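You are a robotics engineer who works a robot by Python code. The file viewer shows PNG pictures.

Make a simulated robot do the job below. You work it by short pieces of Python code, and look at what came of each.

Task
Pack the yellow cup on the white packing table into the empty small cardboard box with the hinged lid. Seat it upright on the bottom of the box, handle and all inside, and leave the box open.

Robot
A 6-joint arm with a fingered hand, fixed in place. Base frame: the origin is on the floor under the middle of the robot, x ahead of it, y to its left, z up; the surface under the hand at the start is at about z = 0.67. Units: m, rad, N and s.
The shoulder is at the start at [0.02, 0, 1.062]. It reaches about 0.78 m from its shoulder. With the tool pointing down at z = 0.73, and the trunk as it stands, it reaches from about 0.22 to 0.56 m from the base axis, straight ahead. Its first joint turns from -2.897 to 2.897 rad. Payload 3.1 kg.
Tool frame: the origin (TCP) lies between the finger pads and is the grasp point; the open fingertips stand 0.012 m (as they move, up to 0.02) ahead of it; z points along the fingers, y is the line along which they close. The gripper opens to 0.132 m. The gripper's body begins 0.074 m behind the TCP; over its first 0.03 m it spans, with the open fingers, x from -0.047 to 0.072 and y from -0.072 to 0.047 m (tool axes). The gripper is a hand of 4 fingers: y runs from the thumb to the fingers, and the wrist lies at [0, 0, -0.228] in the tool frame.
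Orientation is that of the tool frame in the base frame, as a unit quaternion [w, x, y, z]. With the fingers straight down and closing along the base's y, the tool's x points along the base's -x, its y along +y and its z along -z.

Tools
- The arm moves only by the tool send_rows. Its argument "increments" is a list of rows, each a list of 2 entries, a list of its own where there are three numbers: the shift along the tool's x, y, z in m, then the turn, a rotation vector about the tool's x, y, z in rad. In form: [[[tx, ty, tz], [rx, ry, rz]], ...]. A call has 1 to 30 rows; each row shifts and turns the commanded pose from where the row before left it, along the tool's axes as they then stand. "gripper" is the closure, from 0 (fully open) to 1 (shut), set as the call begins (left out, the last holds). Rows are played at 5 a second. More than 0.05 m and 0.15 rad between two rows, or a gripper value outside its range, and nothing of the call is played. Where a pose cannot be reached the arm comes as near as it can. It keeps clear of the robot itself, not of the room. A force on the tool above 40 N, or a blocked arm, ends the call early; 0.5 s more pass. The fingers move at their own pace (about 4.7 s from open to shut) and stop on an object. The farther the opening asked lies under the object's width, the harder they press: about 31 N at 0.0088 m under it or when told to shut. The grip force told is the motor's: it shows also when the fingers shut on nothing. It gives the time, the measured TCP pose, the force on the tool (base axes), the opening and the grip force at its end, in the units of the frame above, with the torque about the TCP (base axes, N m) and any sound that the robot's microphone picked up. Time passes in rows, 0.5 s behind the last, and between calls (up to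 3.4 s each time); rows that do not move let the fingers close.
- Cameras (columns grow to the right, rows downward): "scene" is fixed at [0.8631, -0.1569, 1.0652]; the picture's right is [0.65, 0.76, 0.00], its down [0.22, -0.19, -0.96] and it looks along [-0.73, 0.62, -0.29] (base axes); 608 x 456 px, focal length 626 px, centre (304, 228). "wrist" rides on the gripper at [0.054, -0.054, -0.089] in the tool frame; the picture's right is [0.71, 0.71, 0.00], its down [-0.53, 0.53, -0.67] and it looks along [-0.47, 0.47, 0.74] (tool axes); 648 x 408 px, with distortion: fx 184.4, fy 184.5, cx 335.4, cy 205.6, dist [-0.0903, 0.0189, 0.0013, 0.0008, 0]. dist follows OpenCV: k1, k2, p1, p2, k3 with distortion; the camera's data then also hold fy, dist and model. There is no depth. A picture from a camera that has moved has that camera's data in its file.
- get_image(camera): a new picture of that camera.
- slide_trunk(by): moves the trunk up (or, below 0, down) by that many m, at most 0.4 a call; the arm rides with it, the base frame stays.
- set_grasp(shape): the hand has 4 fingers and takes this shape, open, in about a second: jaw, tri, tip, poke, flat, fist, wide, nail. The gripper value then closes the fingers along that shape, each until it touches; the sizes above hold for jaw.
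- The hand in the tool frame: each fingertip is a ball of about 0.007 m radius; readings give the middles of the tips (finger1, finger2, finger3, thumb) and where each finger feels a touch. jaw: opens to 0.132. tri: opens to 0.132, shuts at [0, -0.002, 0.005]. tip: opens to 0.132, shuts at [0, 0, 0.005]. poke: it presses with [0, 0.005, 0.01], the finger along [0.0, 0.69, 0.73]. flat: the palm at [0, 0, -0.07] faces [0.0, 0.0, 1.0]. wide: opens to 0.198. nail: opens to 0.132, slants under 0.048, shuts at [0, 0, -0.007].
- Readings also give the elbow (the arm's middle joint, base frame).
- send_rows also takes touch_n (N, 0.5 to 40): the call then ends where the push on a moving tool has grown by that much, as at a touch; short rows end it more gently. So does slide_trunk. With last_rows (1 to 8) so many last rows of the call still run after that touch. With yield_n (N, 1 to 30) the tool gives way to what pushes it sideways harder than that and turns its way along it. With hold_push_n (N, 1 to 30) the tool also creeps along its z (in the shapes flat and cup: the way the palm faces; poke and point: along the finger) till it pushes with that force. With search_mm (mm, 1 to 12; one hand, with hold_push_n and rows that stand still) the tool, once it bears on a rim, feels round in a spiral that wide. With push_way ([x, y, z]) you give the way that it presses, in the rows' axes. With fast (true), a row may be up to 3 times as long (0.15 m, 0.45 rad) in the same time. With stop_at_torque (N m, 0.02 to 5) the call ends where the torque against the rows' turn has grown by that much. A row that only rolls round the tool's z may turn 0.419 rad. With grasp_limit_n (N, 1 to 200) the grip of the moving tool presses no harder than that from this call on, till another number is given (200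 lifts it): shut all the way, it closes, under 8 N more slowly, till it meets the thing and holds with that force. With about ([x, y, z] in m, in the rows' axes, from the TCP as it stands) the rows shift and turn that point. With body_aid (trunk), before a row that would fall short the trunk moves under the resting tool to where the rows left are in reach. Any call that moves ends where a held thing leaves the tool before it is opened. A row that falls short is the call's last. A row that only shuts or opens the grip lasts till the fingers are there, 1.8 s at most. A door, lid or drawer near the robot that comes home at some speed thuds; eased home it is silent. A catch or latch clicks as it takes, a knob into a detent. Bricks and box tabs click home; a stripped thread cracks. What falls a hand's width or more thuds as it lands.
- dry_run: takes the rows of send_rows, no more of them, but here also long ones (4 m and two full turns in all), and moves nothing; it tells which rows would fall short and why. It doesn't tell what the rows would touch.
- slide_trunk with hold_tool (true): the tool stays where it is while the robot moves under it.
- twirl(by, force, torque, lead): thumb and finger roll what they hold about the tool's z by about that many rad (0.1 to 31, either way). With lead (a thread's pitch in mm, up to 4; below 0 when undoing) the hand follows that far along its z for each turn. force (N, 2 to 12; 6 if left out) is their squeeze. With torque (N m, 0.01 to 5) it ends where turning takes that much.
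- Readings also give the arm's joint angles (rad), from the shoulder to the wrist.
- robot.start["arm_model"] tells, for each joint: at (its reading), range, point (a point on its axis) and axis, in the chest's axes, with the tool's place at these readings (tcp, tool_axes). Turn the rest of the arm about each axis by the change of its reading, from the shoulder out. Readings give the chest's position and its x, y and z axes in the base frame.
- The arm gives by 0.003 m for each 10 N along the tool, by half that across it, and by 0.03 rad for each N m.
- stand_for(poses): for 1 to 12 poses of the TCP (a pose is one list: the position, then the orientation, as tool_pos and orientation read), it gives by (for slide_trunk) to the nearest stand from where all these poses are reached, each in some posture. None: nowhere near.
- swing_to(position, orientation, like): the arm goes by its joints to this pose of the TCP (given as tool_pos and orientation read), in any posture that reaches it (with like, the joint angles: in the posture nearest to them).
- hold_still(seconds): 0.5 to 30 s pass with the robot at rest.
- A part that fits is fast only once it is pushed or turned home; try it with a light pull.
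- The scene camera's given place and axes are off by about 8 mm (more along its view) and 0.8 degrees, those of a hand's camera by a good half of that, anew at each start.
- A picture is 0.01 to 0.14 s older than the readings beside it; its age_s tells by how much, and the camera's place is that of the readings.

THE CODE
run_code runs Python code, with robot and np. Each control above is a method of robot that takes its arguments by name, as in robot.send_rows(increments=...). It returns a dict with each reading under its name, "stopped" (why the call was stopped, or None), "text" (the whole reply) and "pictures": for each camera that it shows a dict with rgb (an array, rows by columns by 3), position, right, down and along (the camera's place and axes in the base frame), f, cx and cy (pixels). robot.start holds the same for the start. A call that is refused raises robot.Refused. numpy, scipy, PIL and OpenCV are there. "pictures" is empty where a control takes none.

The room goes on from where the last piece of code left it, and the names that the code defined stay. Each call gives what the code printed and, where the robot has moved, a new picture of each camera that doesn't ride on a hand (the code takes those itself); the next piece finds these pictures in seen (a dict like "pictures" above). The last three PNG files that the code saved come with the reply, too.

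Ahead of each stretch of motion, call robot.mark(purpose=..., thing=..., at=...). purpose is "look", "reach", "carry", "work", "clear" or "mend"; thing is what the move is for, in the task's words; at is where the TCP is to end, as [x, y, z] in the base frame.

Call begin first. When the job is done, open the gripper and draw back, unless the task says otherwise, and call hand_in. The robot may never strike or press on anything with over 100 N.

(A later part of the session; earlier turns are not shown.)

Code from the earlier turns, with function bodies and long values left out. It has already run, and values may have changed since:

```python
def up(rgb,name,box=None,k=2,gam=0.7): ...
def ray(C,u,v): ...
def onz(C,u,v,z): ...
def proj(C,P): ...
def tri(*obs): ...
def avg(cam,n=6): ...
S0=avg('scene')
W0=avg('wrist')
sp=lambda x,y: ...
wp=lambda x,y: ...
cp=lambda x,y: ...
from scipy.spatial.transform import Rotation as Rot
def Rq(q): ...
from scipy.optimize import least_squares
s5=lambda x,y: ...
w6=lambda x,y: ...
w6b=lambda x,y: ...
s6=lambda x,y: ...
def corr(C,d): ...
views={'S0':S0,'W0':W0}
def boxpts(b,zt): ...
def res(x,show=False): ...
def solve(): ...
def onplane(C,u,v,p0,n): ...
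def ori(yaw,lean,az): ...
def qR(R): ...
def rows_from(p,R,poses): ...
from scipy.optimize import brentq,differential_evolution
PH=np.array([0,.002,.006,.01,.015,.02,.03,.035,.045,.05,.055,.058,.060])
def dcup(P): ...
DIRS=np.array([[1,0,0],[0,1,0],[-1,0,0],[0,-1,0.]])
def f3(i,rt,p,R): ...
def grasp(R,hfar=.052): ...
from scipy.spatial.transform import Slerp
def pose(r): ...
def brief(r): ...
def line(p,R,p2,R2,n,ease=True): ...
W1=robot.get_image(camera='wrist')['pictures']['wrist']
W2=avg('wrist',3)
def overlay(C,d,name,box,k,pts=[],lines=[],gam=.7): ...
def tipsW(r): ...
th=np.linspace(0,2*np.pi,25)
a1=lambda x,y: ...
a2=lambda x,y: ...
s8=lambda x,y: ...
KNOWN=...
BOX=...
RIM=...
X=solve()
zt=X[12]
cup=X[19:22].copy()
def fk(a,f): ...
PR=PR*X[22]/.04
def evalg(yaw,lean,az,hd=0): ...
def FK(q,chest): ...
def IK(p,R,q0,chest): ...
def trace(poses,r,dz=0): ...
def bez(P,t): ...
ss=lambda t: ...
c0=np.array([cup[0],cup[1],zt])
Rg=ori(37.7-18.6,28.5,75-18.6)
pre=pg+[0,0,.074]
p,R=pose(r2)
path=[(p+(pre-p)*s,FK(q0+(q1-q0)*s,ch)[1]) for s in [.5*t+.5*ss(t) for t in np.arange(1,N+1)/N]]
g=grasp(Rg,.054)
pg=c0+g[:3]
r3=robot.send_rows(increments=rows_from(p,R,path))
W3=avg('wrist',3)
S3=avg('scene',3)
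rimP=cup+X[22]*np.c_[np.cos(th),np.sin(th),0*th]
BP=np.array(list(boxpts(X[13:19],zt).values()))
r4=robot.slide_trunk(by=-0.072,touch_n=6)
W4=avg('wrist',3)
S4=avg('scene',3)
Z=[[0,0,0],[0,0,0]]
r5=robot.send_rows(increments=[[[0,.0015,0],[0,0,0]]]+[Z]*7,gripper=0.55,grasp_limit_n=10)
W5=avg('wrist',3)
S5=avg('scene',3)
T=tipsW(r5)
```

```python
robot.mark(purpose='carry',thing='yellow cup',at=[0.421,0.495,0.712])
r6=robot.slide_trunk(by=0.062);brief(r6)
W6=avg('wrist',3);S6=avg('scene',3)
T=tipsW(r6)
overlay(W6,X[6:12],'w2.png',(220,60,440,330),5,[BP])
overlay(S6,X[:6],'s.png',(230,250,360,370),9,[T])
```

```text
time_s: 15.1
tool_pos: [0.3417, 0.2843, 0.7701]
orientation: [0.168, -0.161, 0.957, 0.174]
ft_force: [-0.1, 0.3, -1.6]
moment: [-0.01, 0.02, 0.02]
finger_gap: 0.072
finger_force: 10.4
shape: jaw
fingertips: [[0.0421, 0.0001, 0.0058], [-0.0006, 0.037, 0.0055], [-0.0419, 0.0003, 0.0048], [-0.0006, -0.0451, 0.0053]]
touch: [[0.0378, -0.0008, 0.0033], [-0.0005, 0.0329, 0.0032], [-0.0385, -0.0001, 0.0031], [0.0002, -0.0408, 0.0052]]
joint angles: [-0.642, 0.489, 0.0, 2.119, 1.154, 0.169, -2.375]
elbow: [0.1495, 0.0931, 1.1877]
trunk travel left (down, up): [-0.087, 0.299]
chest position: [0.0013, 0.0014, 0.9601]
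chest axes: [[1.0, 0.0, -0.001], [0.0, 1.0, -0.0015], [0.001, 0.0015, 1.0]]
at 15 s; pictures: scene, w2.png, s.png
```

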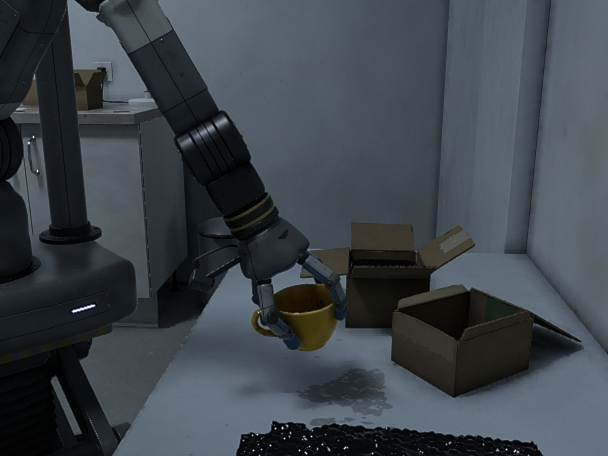

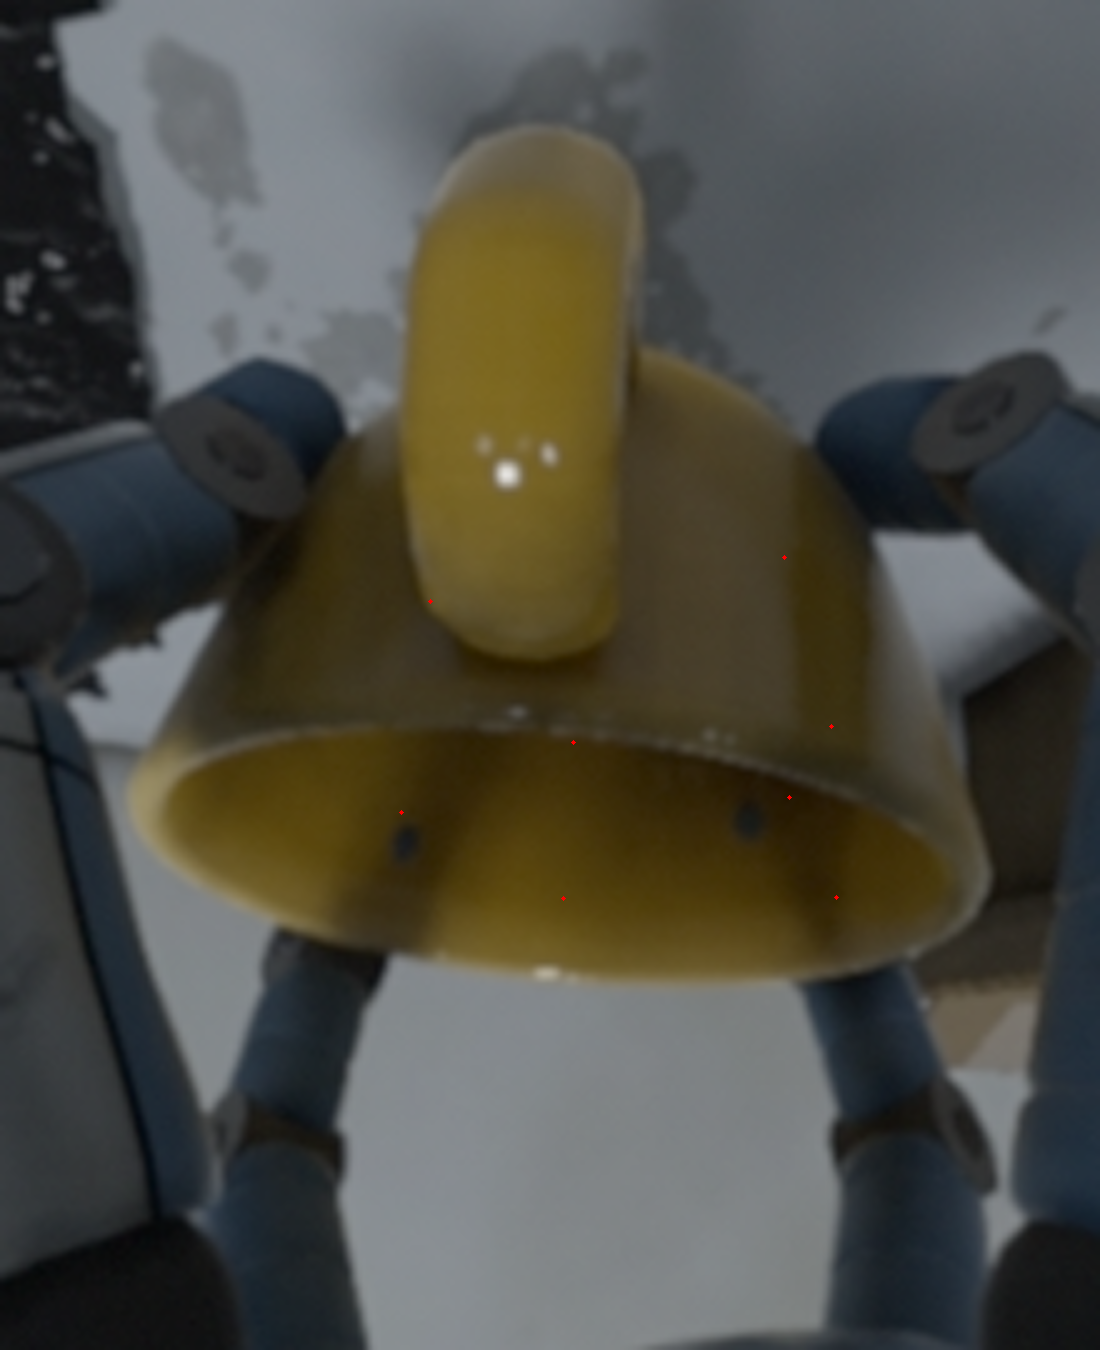

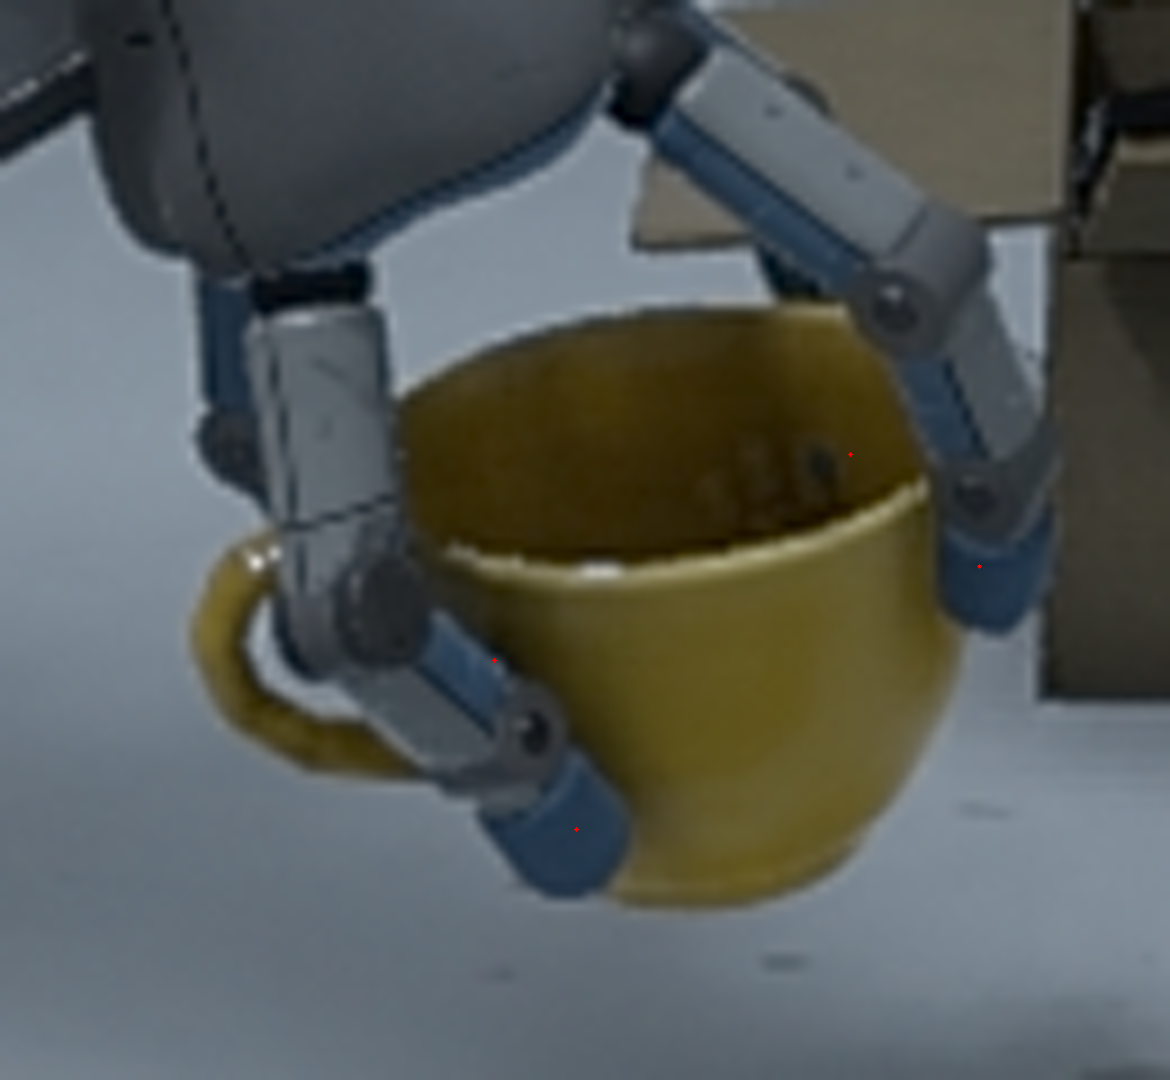

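```python
views.update(W3=W3,W4=W4)
a3=lambda x,y:(220+x/5,30+y/5);a4=lambda x,y:(120+x/3,30+y/3)
BOX+=[('W3','Ab',a3(785,689)),('W3','Bb',a3(439,735)),('W3','Bt',a3(413,935))]
RIM+=[('W3',a3(*p)) for p in [(320,455),(918,455),(610,240),(600,676),(513,660),(750,260),(420,285),(830,615)]]+[('W4',a4(*p)) for p in [(662,650),(620,551),(422,590),(888,615)]]
T3=tipsW(r3);T4=tipsW(r4)
KNOWN+=[('S0',T3[3],(210+448/6,230+693/6),1.),('S0',T3[2],(210+860/6,230+440/6),1.),('S0',T4[3],(190+574/6,250+915/6),1.),('S0',T4[2],(190+974/6,250+663/6),1.)]
X=solve(); Sc=corr(S0,X[:6]); zt=X[12]
b=X[13:19];Rb=Rot.from_euler('z',b[2]).as_matrix();cb=np.array([b[0],b[1],zt]);BP=np.array(list(boxpts(b,zt).values()))
W6c=corr(W6,X[6:12]);a6=lambda x,y:(220+x/5,60+y/5);s9=lambda x,y:(230+x/9,250+y/9)
def fitrim(obs,c_init):
    t_=np.linspace(0,2*np.pi,720)
    def e(x):
        M=Rot.from_rotvec([x[3],x[4],0]).as_matrix();circ=x[:3]+X[22]*np.c_[np.cos(t_),np.sin(t_),0*t_]@M.T;o=[]
        for C,uv,s in obs:
            q=proj(C,circ);i=min(np.argmin(np.linalg.norm(q-uv,axis=1)),718);t=q[i+1]-q[i];t/=np.linalg.norm(t);d=uv-q[i];o.append((t[0]*d[1]-t[1]*d[0])/s)
        return o
    f=least_squares(e,np.r_[c_init,.15,-.05],x_scale=.01);print(np.round(f.fun,1));return f.x
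obs=[(Sc,s9(*p),.5) for p in [(600,574),(460,556),(720,566),(830,540),(915,492),(820,310),(660,313),(530,342),(430,388)]]+[(W6c,a6(*p),2) for p in [(150,800),(968,885),(547,972),(517,716),(715,740),(250,738),(260,905),(850,965),(880,800)]]
xr=fitrim(obs,[.338,.275,.79]);Mc=Rot.from_rotvec([xr[3],xr[4],0]).as_matrix();n=Mc[:,2]
print(xr,'tilt',np.degrees(np.arccos(n[2])),'toward',np.degrees(np.arctan2(n[1],n[0]))%360)
hp,e=tri((Sc,*s9(258,555)),(W6c,*a6(512,450)));h=Mc.T@(hp-xr[:3]);print(h,e,np.degrees(np.arctan2(h[1],h[0]))%360)
W3c=corr(W3,X[6:12]);W4c=corr(W4,X[6:12]);Wc=corr(W0,X[6:12]);W1c=corr(W1,X[6:12]);W2c=corr(W2,X[6:12])
for nm,o in [('BC near',[(Sc,*sp(600,410)),(W1c,*a1(405,1185)),(W2c,*a2(345,1132)),(W3c,*a3(424,993))]),('BC far',[(Sc,*sp(1020,285)),(W1c,*a1(618,1322)),(W2c,*a2(513,1228)),(W3c,*a3(553,1052))]),('AD near',[(Sc,*sp(127,215)),(W3c,*a3(797,970))]),('AD far',[(Sc,*sp(575,100)),(W4c,*a4(803,750))])]:
    P,e=tri(*o);print(nm,Rb.T@(P-cb),e)
overlay(W3,X[6:12],'w2.png',(295,160,400,250),11,[BP],gam=.55)
```

```text
prior [ 0.   0.4 -1.2  3.  -0.9 -0.3 -0.8  0.1  1.1  0.5  0.7  1. ]
lm [ 0.1  0.7  0.4 -0.   0.2  0.2 -0.6  0.3 -0.5 -0.3  0.   0.   0.4 -0.6
  0.6 -1.5  0.2 -2.1 -1.2  0.5  0.   0.3 -0.4 -0.1 -0.4  0.   0.5 -0.1
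 -0.5  0.2 -0.7 -0.8  2.   1.5  0.  -0.2  0.3  0.1  0.6  0.  -1.  -0.4
  0.1  1.  -0.1 -0.2 -0.2 -0.5  0.3  0.2  0.5  0.  -0.3 -0.1  0.2  0.1
 -0.  -0.3  0.3  0.  -0.5  0.1  0.2 -0.  -0.1  0.2  0.6 -0.8 -0.5  0.5
 -0.1 -1.3  0.3 -0.1  0.8 -0.2]
known [ 1.1  0.3 -0.8  1.3 -0.8 -0.5  0.2  0.6 -0.2 -0.5  0.8 -0.2 -0.2  0.6
  0.7 -0.1  1.  -0.4 -0.5 -0.3 -0.2  0.4 -0.3  0.6  0.4 -1.2 -0.8 -0.9
  0.9  0.7  0.   1.1]
box [ 0.4  0.3 -0.1 -0.1 -0.2 -0.1  0.8 -0.9  0.3  0.5  0.  -0.6  0.3 -0.2
 -0.1  0.2 -0.7 -0.7  0.2 -0.3  0.8 -0.1 -0.1 -1.1  0.   0.5  0.1  0.4
 -0.3  0.5 -0.1 -0.8  0.2 -0.8 -0.1 -0.7 -0.2  0.2]
rim [-0.6  0.5  0.7  0.3  0.7  1.  -0.3  0.3  0.8 -0.4 -1.1 -0.2  0.2  1.5
  0.1  1.1 -1.4  0.3  0.1  0.6 -1.  -0.4  0.5  0.7 -0.1  0.8  0.1 -1.1
  1.   0.7 -1.2 -1.3  0.5  0.8  2.2 -1.9 -1.1  0.  -2.4  0.5  0.1 -0.2
  0.2 -0.5 -0.9 -0.2 -0.5  1.3]
ds [ 0.0001  0.0026 -0.0122  0.0303 -0.0092 -0.0027] [0.0025 0.0019 0.0025 0.0024 0.0034 0.0027]
dw [-0.0034  0.0002  0.0065  0.003   0.0043  0.0058] [0.0011 0.0007 0.0008 0.002  0.0027 0.0029]
zt [0.6696] [0.001]
box [ 0.4174  0.4853 -0.1184  0.1154  0.1382  0.0715] [0.001  0.0016 0.0073 0.0007 0.0015 0.0007]
rim [0.3401 0.2815 0.7288 0.0406] [0.0008 0.0009 0.0007 0.0002]
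[ 0.7  1.4  0.6  0.5 -1.6 -0.3 -0.6 -0.6 -0.3 -0.1  1.4  0.  -1.1 -0.5
 -1.4  0.2  0.9 -0.6]
[ 0.342   0.2789  0.7937  0.1149 -0.0264] tilt 6.754335721907271 toward 257.07770013665856
[-0.0247 -0.0522 -0.0056] [0.0006, 0.0006] 244.6348659739976
BC near [ 0.0579 -0.0582  0.0865] [0.0011, 0.0012, 0.0015, 0.0005]
BC far [0.0574 0.0522 0.0847] [0.0005, 0.0012, 0.0016, 0.0005]
AD near [-0.058  -0.0618  0.0847] [0.0003, 0.0003]
AD far [-0.0568  0.058   0.0843] [0.0002, 0.0002]
at 15 s; pictures: w2.png
```

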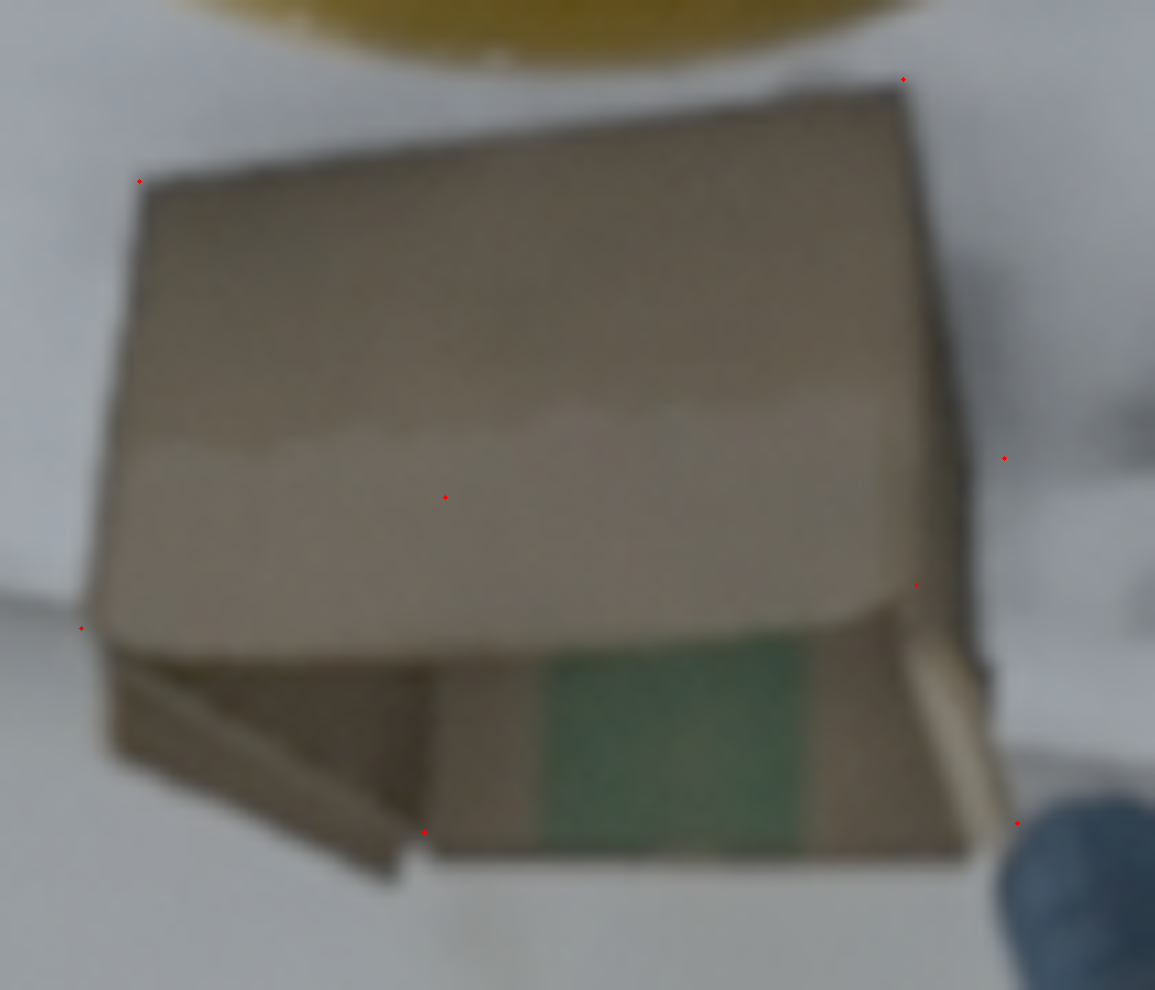

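```python
def edges(B):
    L=[]
    for a,c in ['AB','BC','CD','DA']:
        for s in 'bt': L.append(np.linspace(B[a+s],B[c+s],8))
        L.append(np.linspace(B[a+'b'],B[a+'t'],5))
    return L
E=edges(boxpts(b,zt))
overlay(S0,X[:6],'s.png',(380,275,545,405),8,lines=E,gam=.5)
overlay(W0,X[6:12],'w1.png',(335,170,430,260),11,lines=E,gam=.5)
overlay(W2,X[6:12],'w2.png',(310,185,410,275),11,lines=E,gam=.5)
```

```text
at 15 s; pictures: s.png, w1.png, w2.png
```

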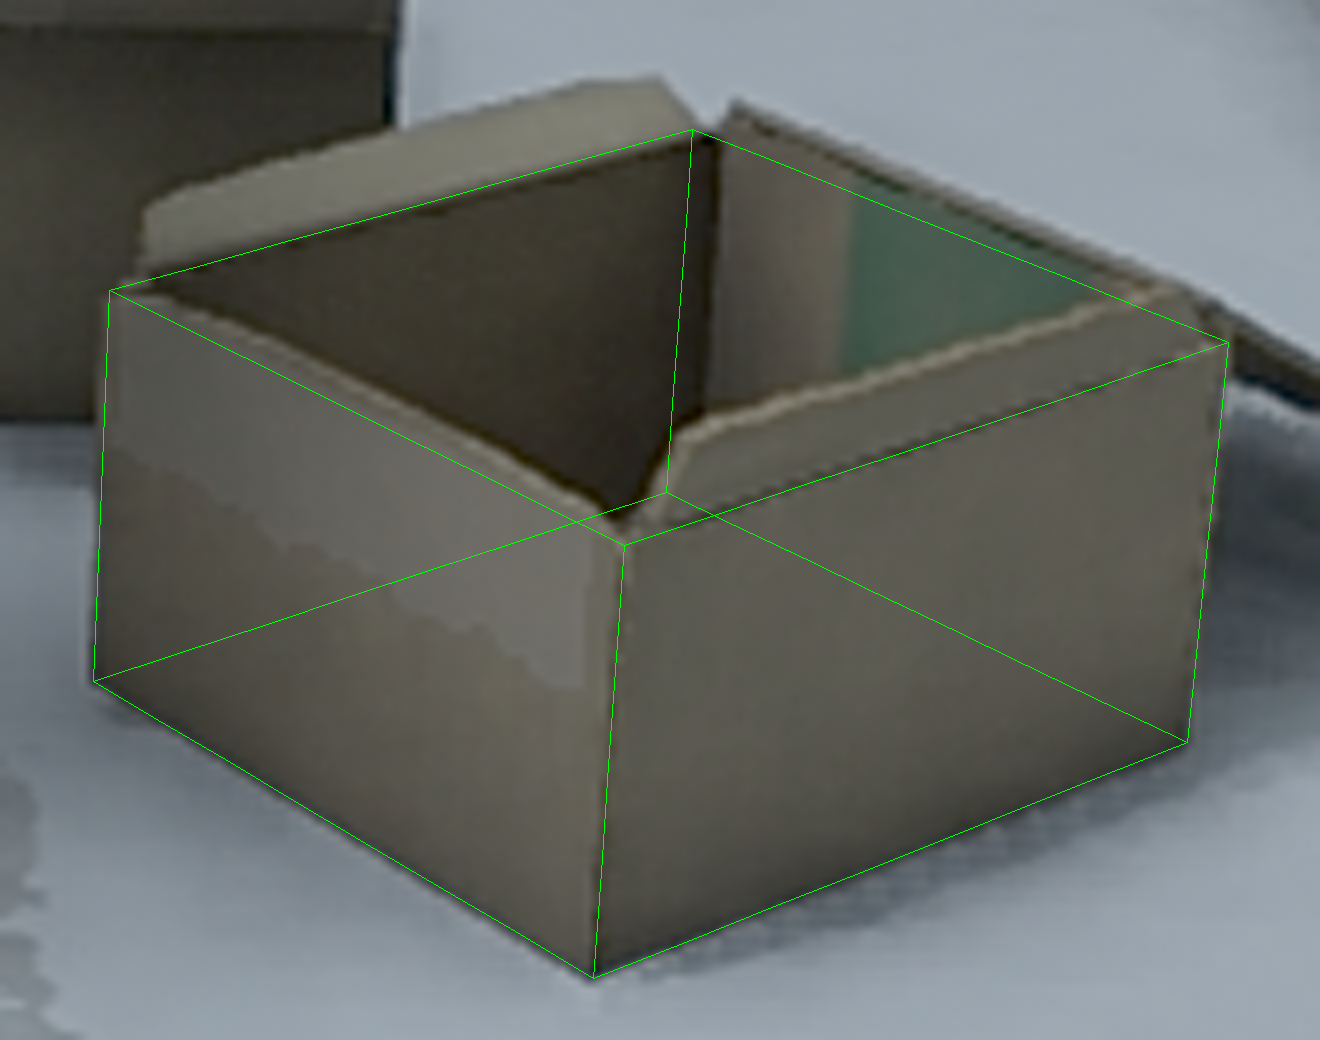

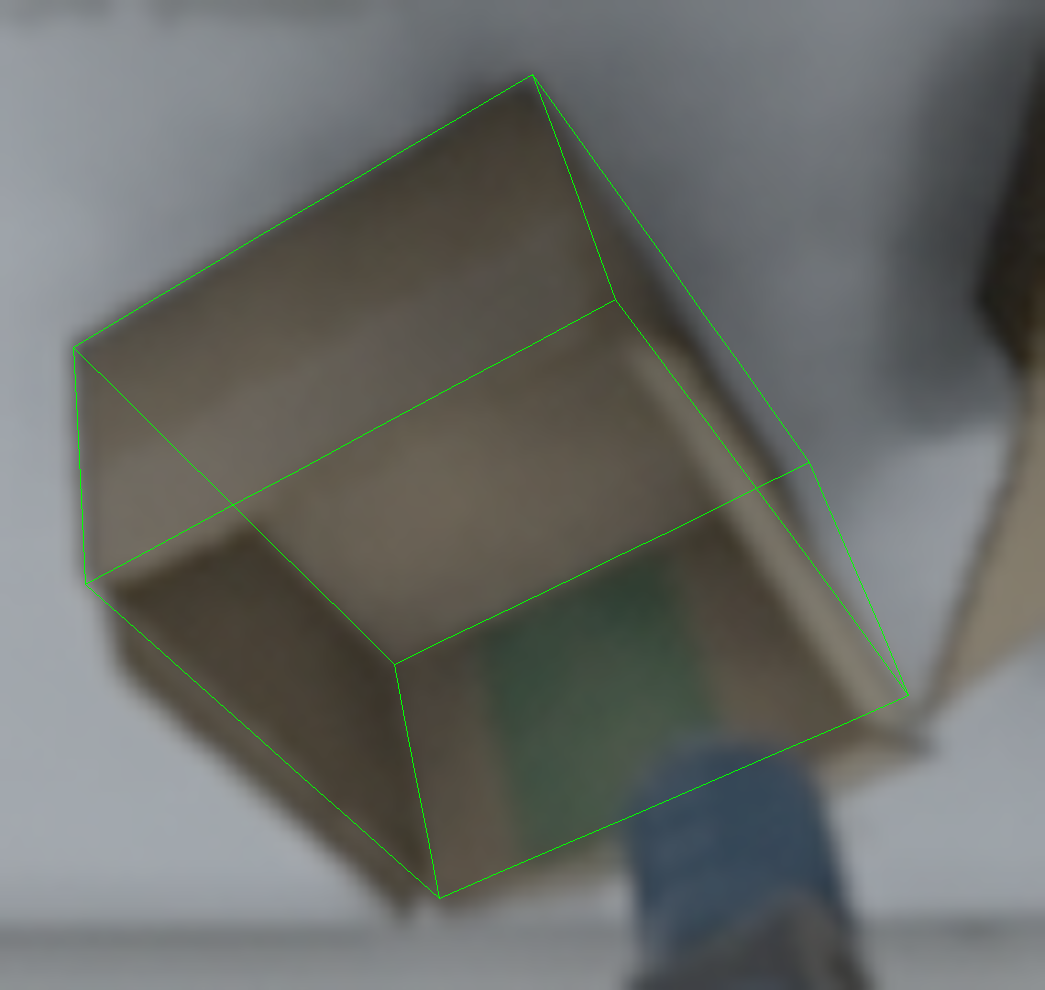

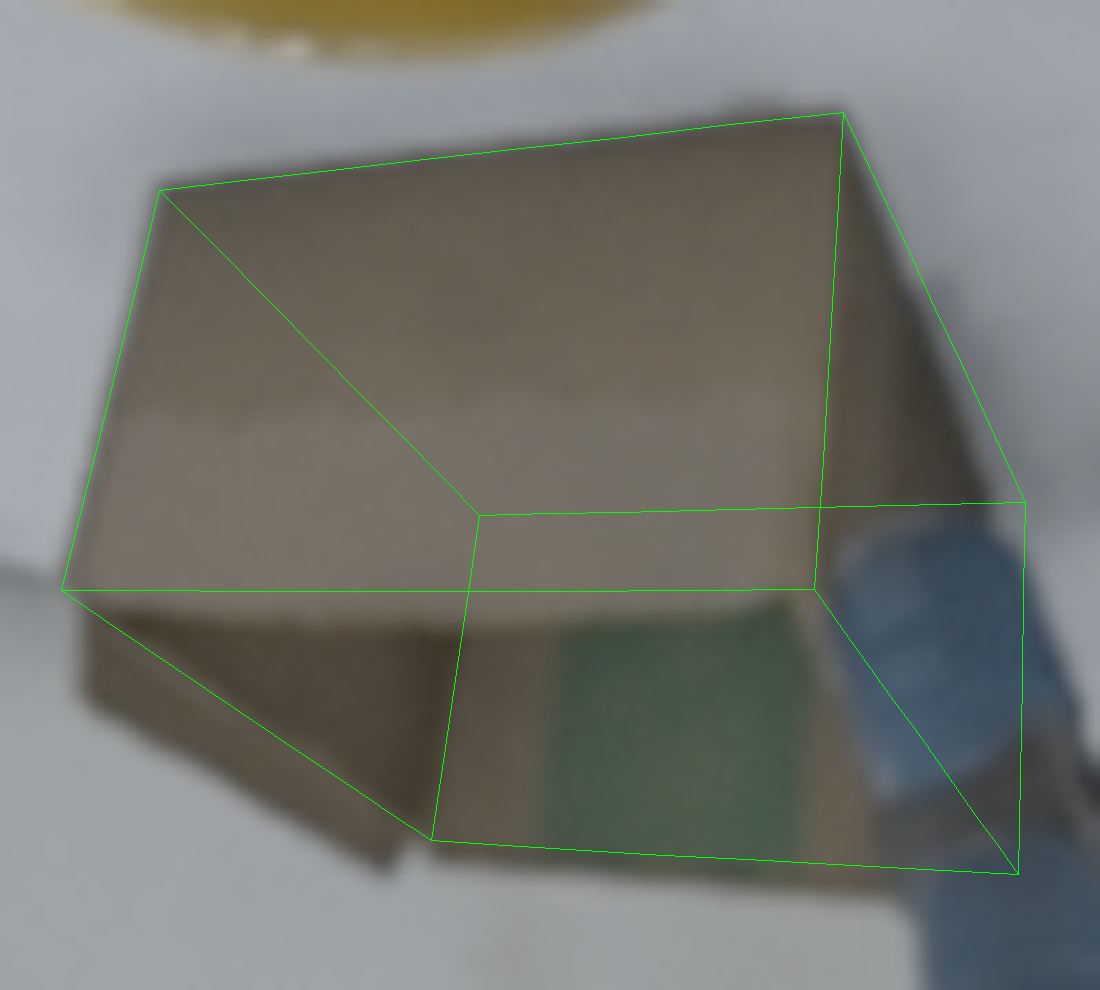

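```python
s8b=lambda x,y:(380+x/8,275+y/8)
BOX+=[('S0','Dt',s8b(719,130)),('W3','Db',(295+968/11,160+462/11)),('W3','Dt',(295+990/11,160+826/11)),('W2','Db',(310+988/11,185+505/11)),('W0','Db',(335+785/11,170+472/11)),('W2','Ct',(310+412/11,185+842/11)),('W3','Ct',(295+410/11,160+838/11))]
for nm in ['Ab','Bb','Bt','At','Ct','Dt','Db']:
    o=[(corr(views[k],X[:6] if k[0]=='S' else X[6:12]),*uv) for k,n_,uv in BOX if n_==nm]
    P,e=tri(*o);print(nm,Rb.T@(P-cb),e)
cb0,Rb0=cb.copy(),Rb.copy()
X=solve(); Sc=corr(S0,X[:6]); zt=X[12]
b=X[13:19];Rb=Rot.from_euler('z',b[2]).as_matrix();cb=np.array([b[0],b[1],zt]);BP=np.array(list(boxpts(b,zt).values()));E=edges(boxpts(b,zt))
print(Rb0.T@(cb-cb0),np.degrees(b[2]))
```

```text
Ab [-0.0575 -0.0696  0.0006] [0.0001, 0.0003, 0.0003, 0.0008, 0.0005]
Bb [ 0.0578 -0.0694  0.0001] [0.0001, 0.0004, 0.0009, 0.0005, 0.0009]
Bt [ 0.0576 -0.0685  0.0717] [0.0006, 0.0009, 0.001, 0.0009, 0.0006]
At [-0.0578 -0.0697  0.0716] [0.0009, 0.0009]
Ct [0.06   0.0659 0.0729] [0.0004, 0.0004, 0.0007]
Dt [-0.0527  0.0704  0.0722] [0.0005, 0.0005]
Db [-0.0513  0.0668  0.0013] [0.0004, 0.0003, 0.0006]
prior [-0.1  0.4 -1.2  3.  -0.8 -0.1 -0.8  0.1  1.1  0.6  0.8  1.1]
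lm [ 0.1  0.7  0.3 -0.   0.2  0.1 -0.6  0.4 -0.4 -0.3 -0.   0.   0.4 -0.9
  0.7 -1.3  0.2 -2.  -1.3  0.3  0.   0.3 -0.4 -0.1 -0.4  0.   0.5 -0.3
 -0.4  0.2 -0.8 -1.   2.   1.1  0.  -0.2  0.3  0.1  0.4  0.  -1.2 -0.4
  0.1  1.1 -0.1 -0.1 -0.2 -0.7  0.3  0.2  0.7  0.  -0.4 -0.   0.3  0.
 -0.  -0.4  0.4  0.  -0.5  0.2  0.2 -0.  -0.1  0.2  0.6 -0.8 -0.5  0.5
 -0.1 -1.3  0.4 -0.   0.8 -0.2]
known [ 0.8  0.4 -1.   1.3 -0.9 -0.4  0.1  0.8 -0.2 -0.5  0.7 -0.2 -0.2  0.5
  0.7 -0.2  1.1 -0.2 -0.4 -0.2 -0.2  0.4 -0.3  0.6  0.6 -1.1 -0.8 -1.
  1.1  0.9  0.2  1.1]
box [ 2.4  0.2 -1.  -0.4  0.5  1.   2.7 -1.4 -0.8 -0.1  0.7 -0.1  0.2  0.8
 -0.2 -0.2 -0.9 -0.9  0.1  0.7  0.7 -0.5 -0.2 -1.2 -0.4  1.3 -0.  -0.
 -0.4  0.5 -0.6  0.1 -0.5 -0.  -0.2 -1.2 -0.3  0.2 -1.8  0.2  2.  -0.3
  0.8 -0.1  2.2 -0.3  1.2 -0.2  0.5 -0.4 -0.2 -0.8]
rim [-0.3  0.3  0.7  0.4  0.8  1.1 -0.2  0.2  0.7 -0.3 -1.  -0.3  0.4  1.6
  0.1  1.  -1.3  0.3  0.2  0.6 -0.9 -0.4  0.5  0.7 -0.1  0.7  0.2 -1.1
  1.   0.7 -1.3 -1.3  0.4  0.8  2.2 -1.9 -1.   0.  -2.5  0.5  0.1 -0.3
  0.2 -0.4 -1.1 -0.2 -0.3  1. ]
ds [-0.0008  0.0025 -0.0119  0.0303 -0.0078 -0.0006] [0.0025 0.0018 0.0025 0.0023 0.0034 0.0026]
dw [-0.0034  0.0004  0.0067  0.0037  0.0051  0.0064] [0.0011 0.0007 0.0008 0.0019 0.0027 0.0029]
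zt [0.6694] [0.001]
box [ 0.4189  0.4851 -0.1401  0.114   0.137   0.0719] [0.0009 0.0015 0.006  0.0008 0.0013 0.0006]
rim [0.34   0.2817 0.7288 0.0406] [0.0008 0.0009 0.0007 0.0002]
[ 0.0015 -0.0001 -0.0002] -8.026913382693602
at 15 s; pictures: none, as the robot has not moved
```

```python
p6,R6=pose(r6)
hd_=np.array([np.cos(np.radians(244.6)),np.sin(np.radians(244.6)),0])
t_=np.linspace(0,2*np.pi,37)
cupL=np.r_[np.concatenate([np.c_[r*np.cos(t_),r*np.sin(t_),0*t_+h-.0594] for h,r in zip(PH,PR)]),[hd_*(.045+.0205*np.cos(a))+[0,0,-.02+.0185*np.sin(a)] for a in np.linspace(-2,2,15)]]
cupT=(xr[:3]+cupL@Mc.T-p6)@R6; nT=R6.T@n
def handT(rts):
    P=[]
    for i,rt in enumerate(rts):
        f=f3(i,rt,np.zeros(3),np.eye(3));t=np.cross([0,0,1],DIRS[i])
        ring=np.array([np.cos(a)*DIRS[i]+np.sin(a)*np.array([0,0,1]) for a in np.linspace(0,6.28,12)])
        for c_,rad,hl in[(f[1],.0065,.0085),(f[2],.0055,.0075),((f[0]+f[1])/2,.0065,.007),(f[0],.0065,.007)]: P+=[c_+s*hl*t+rad*ring for s in(-1,1)]
        P+=[f[3]+.007*ring,f[3]+.007*np.array([t,-t])]
    return np.concatenate(P)
HT=np.r_[handT([.042,.037,.042,.045]),handT([.052]*4)]
inner=np.array([b[3]-.006,b[4]-.006]);SH=np.array(r6['chest position'])+[.019,-.0015,0]
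def place(yaw,lean,az,mv=.007):
    R=ori(yaw,lean,az);C=cupT@R.T@Rb;H=HT@R.T@Rb;z0=.003-C[:,2].min();P=np.r_[C,H];P=P[P[:,2]+z0<.087]
    lo,hi=P[:,:2].min(0),P[:,:2].max(0);room=(inner-(hi-lo))/2;c=-(hi+lo)/2;c[1]-=max(0,room[1]-mv)
    p=cb+Rb@np.r_[c,z0];w=p-R[:,2]*.228-SH
    return p,R,room,c,max(np.linalg.norm(w),np.linalg.norm(w+[0,0,.093])),np.degrees(np.arccos((R@nT)[2]))
for az in (65,70,73,76):
  for yaw in (35,36,37,38):
    lean=brentq(lambda l:place(yaw,l,az)[4]-.543,18,35,xtol=.05);o=place(yaw,lean,az);print(az,yaw,round(lean,1),o[0],o[2],o[3],round(o[5],1))
```

```text
65 35 26.2 [0.4242 0.4936 0.7092] [0.0005 0.0094] [0.0041 0.0092] 4.3
65 36 26.2 [0.4242 0.4935 0.7092] [0.0003 0.0097] [0.0041 0.0091] 4.3
65 37 26.2 [0.4242 0.4935 0.7092] [-0.0004  0.01  ] [0.0041 0.0091] 4.4
65 38 26.2 [0.4242 0.4935 0.7092] [-0.0011  0.0103] [0.0041 0.0091] 4.5
70 35 27.0 [0.4234 0.4939 0.7096] [0.0005 0.0098] [0.0032 0.0094] 5.6
70 36 26.9 [0.4231 0.4936 0.7096] [0.001  0.0102] [0.003  0.0091] 5.3
70 37 26.8 [0.4228 0.4937 0.7095] [0.0007 0.0105] [0.0026 0.0091] 5.2
70 38 26.8 [0.4228 0.4936 0.7094] [0.     0.0108] [0.0026 0.009 ] 5.1
73 35 27.6 [0.4229 0.494  0.71  ] [0.0006 0.0101] [0.0026 0.0094] 6.7
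73 36 27.5 [0.4228 0.4936 0.7099] [0.0012 0.0105] [0.0026 0.009 ] 6.4
73 37 27.4 [0.4221 0.4937 0.7098] [0.0013 0.0108] [0.0019 0.009 ] 6.1
73 38 27.4 [0.4223 0.4936 0.7098] [0.0004 0.0111] [0.0021 0.009 ] 6.0
76 35 28.4 [0.4223 0.4942 0.7105] [0.0006 0.0104] [0.0021 0.0095] 8.1
76 36 28.3 [0.4222 0.4937 0.7103] [0.0013 0.0109] [0.0021 0.009 ] 7.7
76 37 28.2 [0.4216 0.4937 0.7102] [0.0014 0.0112] [0.0015 0.0089] 7.4
76 38 28.0 [0.4209 0.4938 0.7101] [0.0015 0.0113] [0.0007 0.0089] 7.1
at 15 s; pictures: none, as the robot has not moved
```

```python
pp,Rp,room,c,dd,tl=place(36.5,27.2,72);print(pp,room,dd,tl,'big flap corner',X[23:].reshape(-1,3)[5])
above=pp+[0,0,.088];v_=Rb[:,1]
N=13;sl=Slerp([0,1],Rot.from_matrix([R6,Rp]))
path=[(bez([p6,p6+[.02,.035,.05],above-.05*v_+[0,0,.028],above],s),sl(min(1,s)).as_matrix()) for s in [.4*t+.6*ss(t) for t in np.arange(1,N+1)/N]]
trace(path,r6)
for p_,R_ in path:
    P=(np.r_[cupT,HT]@R_.T+p_-cb)@Rb;m=(abs(P[:,0])<.075)&(abs(P[:,1])<.085);print(round(P[m,2].min(),3) if m.any() else None,end=' ')
rows=rows_from(p6,R6,path)
d=robot.dry_run(increments=rows+rows_from(above,Rp,line(above,Rp,pp,Rp,5)));print(d['text'])
if d['text'].startswith('every row'):
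    robot.mark(purpose='carry',thing='yellow cup',at=[float(x) for x in pp])
    r7=robot.send_rows(increments=rows);brief(r7);print(above,qR(Rp))
    W7=avg('wrist',3);S7=avg('scene',3);p7,R7=pose(r7)
    overlay(W7,X[6:12],'w2.png',(100,0,560,300),3,lines=E)
    overlay(S7,X[:6],'s.png',(350,170,570,405),5,[tipsW(r7),(cupT@R7.T+p7)[::5]],lines=E)
```

```text
[0.4225 0.4937 0.7097] [0.0012 0.0105] 0.5431022912360375 5.857569780626644 big flap corner [0.3529 0.5083 0.785 ]
[0.3443 0.289  0.776 ] [-0.65  0.48  0.    2.09  0.96  0.19 -2.18] 0.0
[0.3486 0.2973 0.7838] [-0.66  0.48  0.    2.04  0.8   0.22 -2.03] 0.0
[0.3547 0.3098 0.7922] [-0.67  0.49  0.    1.98  0.66  0.27 -1.89] 0.0
[0.3626 0.3266 0.8002] [-0.68  0.52  0.    1.88  0.55  0.32 -1.78] 0.0
[0.3719 0.3474 0.8069] [-0.7   0.57  0.    1.77  0.46  0.39 -1.7 ] 0.0
[0.3819 0.3711 0.8116] [-0.72  0.63  0.    1.63  0.4   0.46 -1.64] 0.0
[0.392  0.3961 0.8141] [-0.75  0.71 -0.    1.48  0.35  0.53 -1.59] 0.0
[0.4013 0.4206 0.8143] [-0.76  0.79 -0.    1.32  0.31  0.61 -1.56] 0.0
[0.4091 0.443  0.8125] [-0.78  0.89 -0.    1.14  0.29  0.68 -1.53] 0.0
[0.4151 0.462  0.8092] [-0.79  0.98 -0.    0.97  0.27  0.76 -1.52] 0.0
[0.4191 0.4768 0.8051] [-0.81  1.07 -0.    0.81  0.26  0.83 -1.5 ] 0.0
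[0.4215 0.4873 0.801 ] [-0.81  1.15 -0.    0.67  0.25  0.9  -1.5 ] 0.0
[0.4225 0.4937 0.7977] [-0.82  1.22 -0.    0.55  0.24  0.95 -1.49] 0.0
None None None None None 0.141 0.11 0.107 0.106 0.102 0.098 0.094 0.091 every row is in reach
fingertips at the last pose, as now bent (base frame): [[0.389, 0.475, 0.691], [0.399, 0.524, 0.717], [0.454, 0.518, 0.723], [0.449, 0.463, 0.695]]
time_s: 18.9
tool_pos: [0.4219, 0.4935, 0.7999]
orientation: [0.137, -0.303, 0.923, 0.193]
ft_force: [0.2, -0.2, -2.0]
moment: [0.01, 0.0, 0.01]
finger_gap: 0.0718
finger_force: 10.2
shape: jaw
fingertips: [[0.0408, -0.0001, 0.0052], [-0.0006, 0.037, 0.0055], [-0.0433, 0.0001, 0.005], [-0.0006, -0.0451, 0.0053]]
touch: [[0.0362, -0.001, 0.0038], [0.0004, 0.0331, 0.0031], [-0.039, 0.0, 0.0024], [-0.0001, -0.0414, 0.0045]]
joint angles: [-0.813, 1.189, 0.0, 0.611, 0.26, 0.92, -1.506]
elbow: [0.2043, 0.1932, 1.0319]
joints allow a turn about the tool's z of: [4.363, -1.396]
trunk travel left (down, up): [-0.087, 0.299]
chest position: [0.0015, 0.0019, 0.96]
chest axes: [[1.0, 0.0, -0.0013], [0.0, 1.0, -0.0021], [0.0013, 0.0021, 1.0]]
[0.4225 0.4937 0.7977] [0.13904180021416218, -0.3043830066949314, 0.9230705129517474, 0.1896290883476378]
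at 19 s; pictures: scene, w2.png, s.png
```

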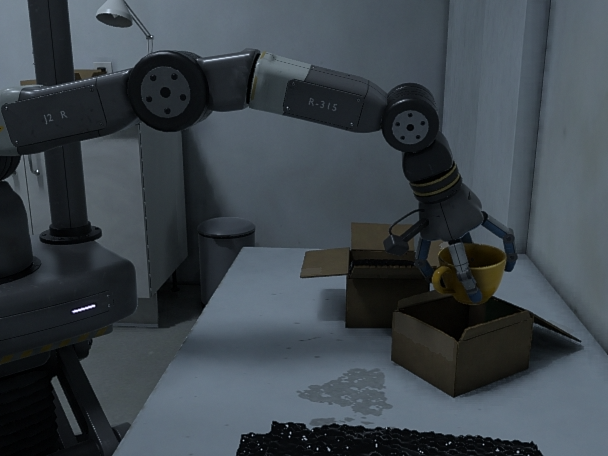

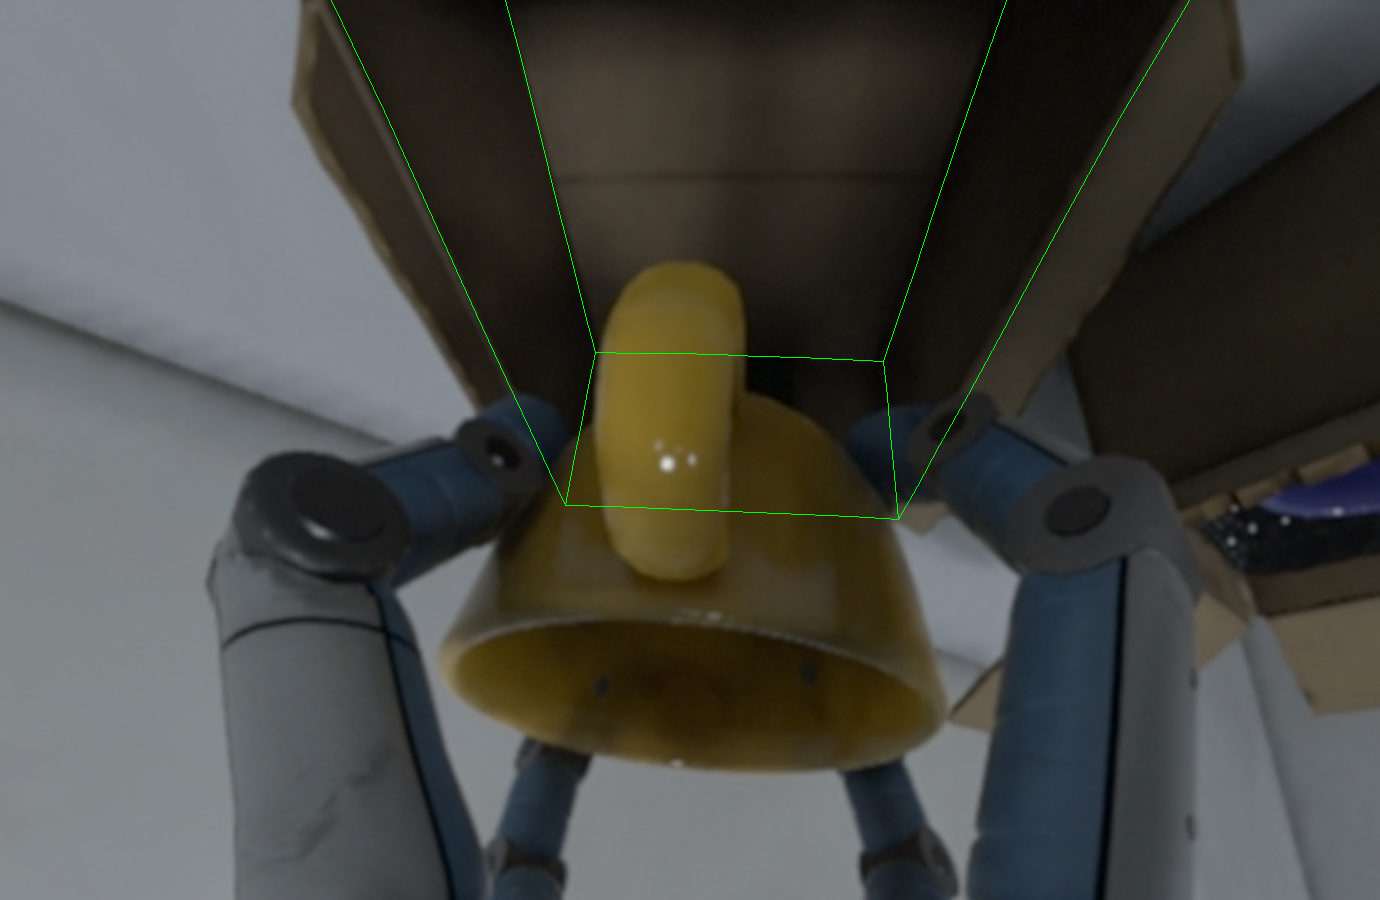

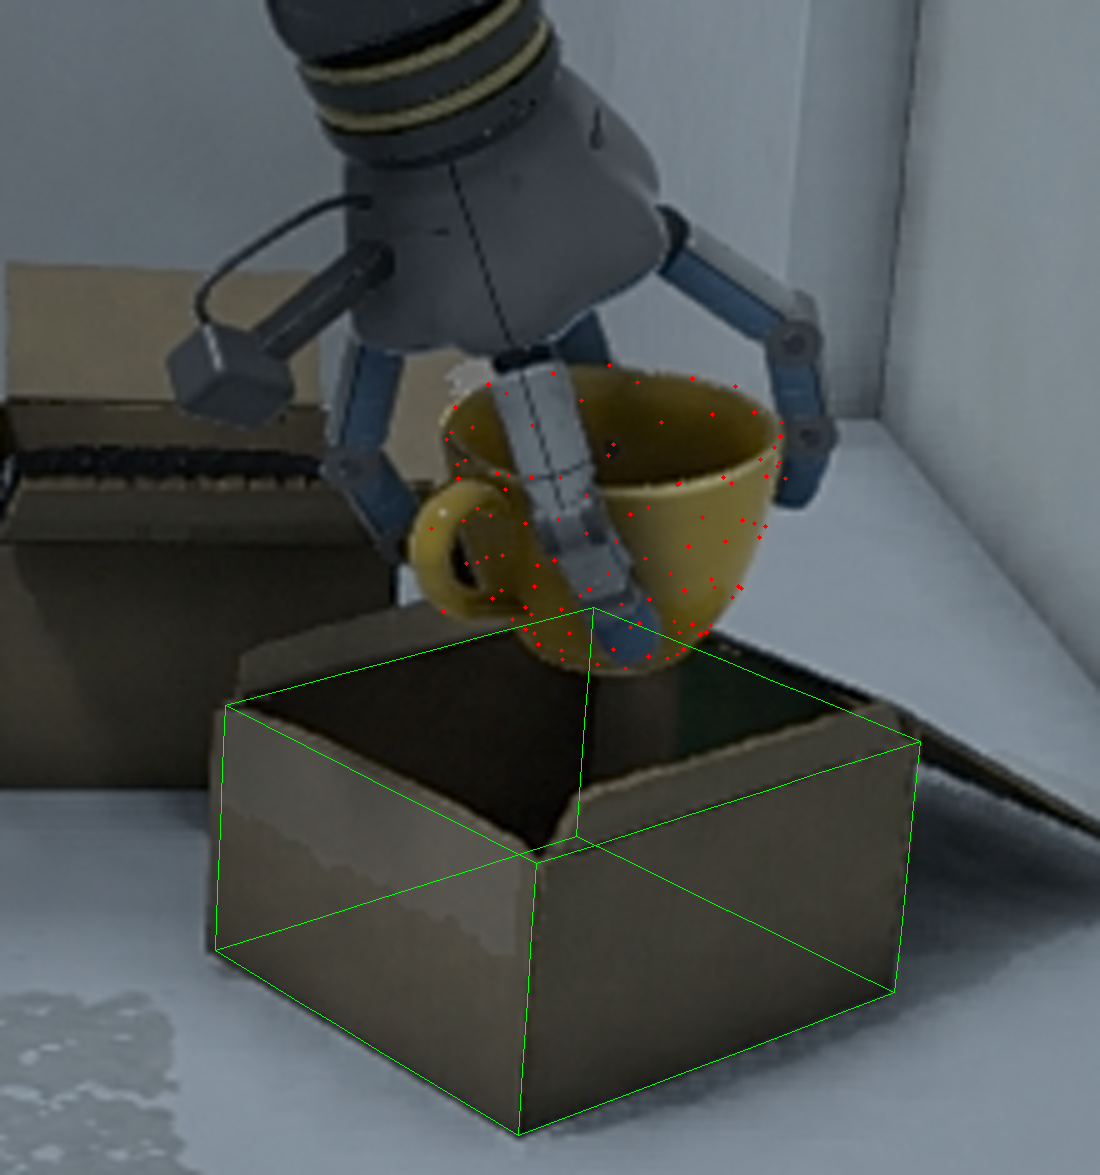

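```python
W7c=corr(W7,X[6:12]);a7=lambda x,y:(100+x/3,y/3)
for nm,q,h in [('BC flap top in',(308,100),.0855),('BC flap top in',(420,300),.0855),('BC fold',(335,30),.072),('BC fold',(465,320),.072),('AD flap top in',(1230,72),.0848),('AD flap top in',(1078,322),.0848),('AD fold',(1165,30),.072),('AD fold',(1000,325),.072)]:
    print(nm,Rb.T@(onz(W7c,*a7(*q),zt+h)-cb))
H=handT([.041,.037,.043,.045])@R7.T+p7;Hb=(H-cb)@Rb;Cb=(cupT@R7.T+p7-cb)@Rb
print(Hb.min(0),Hb.max(0),Cb.min(0),Cb.max(0))
overlay(W7,X[6:12],'w2.png',(100,0,560,330),3,[H],gam=.45)
D=np.abs(S7['rgb']-S0['rgb']).max(2);up(np.dstack([np.clip(D*6,0,255)]*3),'s.png',box=(280,200,600,410),k=3,gam=1)
```

```text
BC flap top in [ 0.0592 -0.0567  0.0855]
BC flap top in [ 0.0589 -0.0245  0.0855]
BC fold [ 0.0587 -0.0589  0.072 ]
BC fold [ 0.0603 -0.0084  0.072 ]
AD flap top in [-0.0599 -0.0595  0.0848]
AD flap top in [-0.0625 -0.0231  0.0848]
AD fold [-0.0563 -0.0587  0.072 ]
AD fold [-0.0557 -0.0107  0.072 ]
[-0.0508 -0.0575  0.1042] [0.0503 0.0456 0.2174] [-0.0376 -0.0588  0.0931] [0.0464 0.0462 0.1592]
at 19 s; pictures: w2.png, s.png
```

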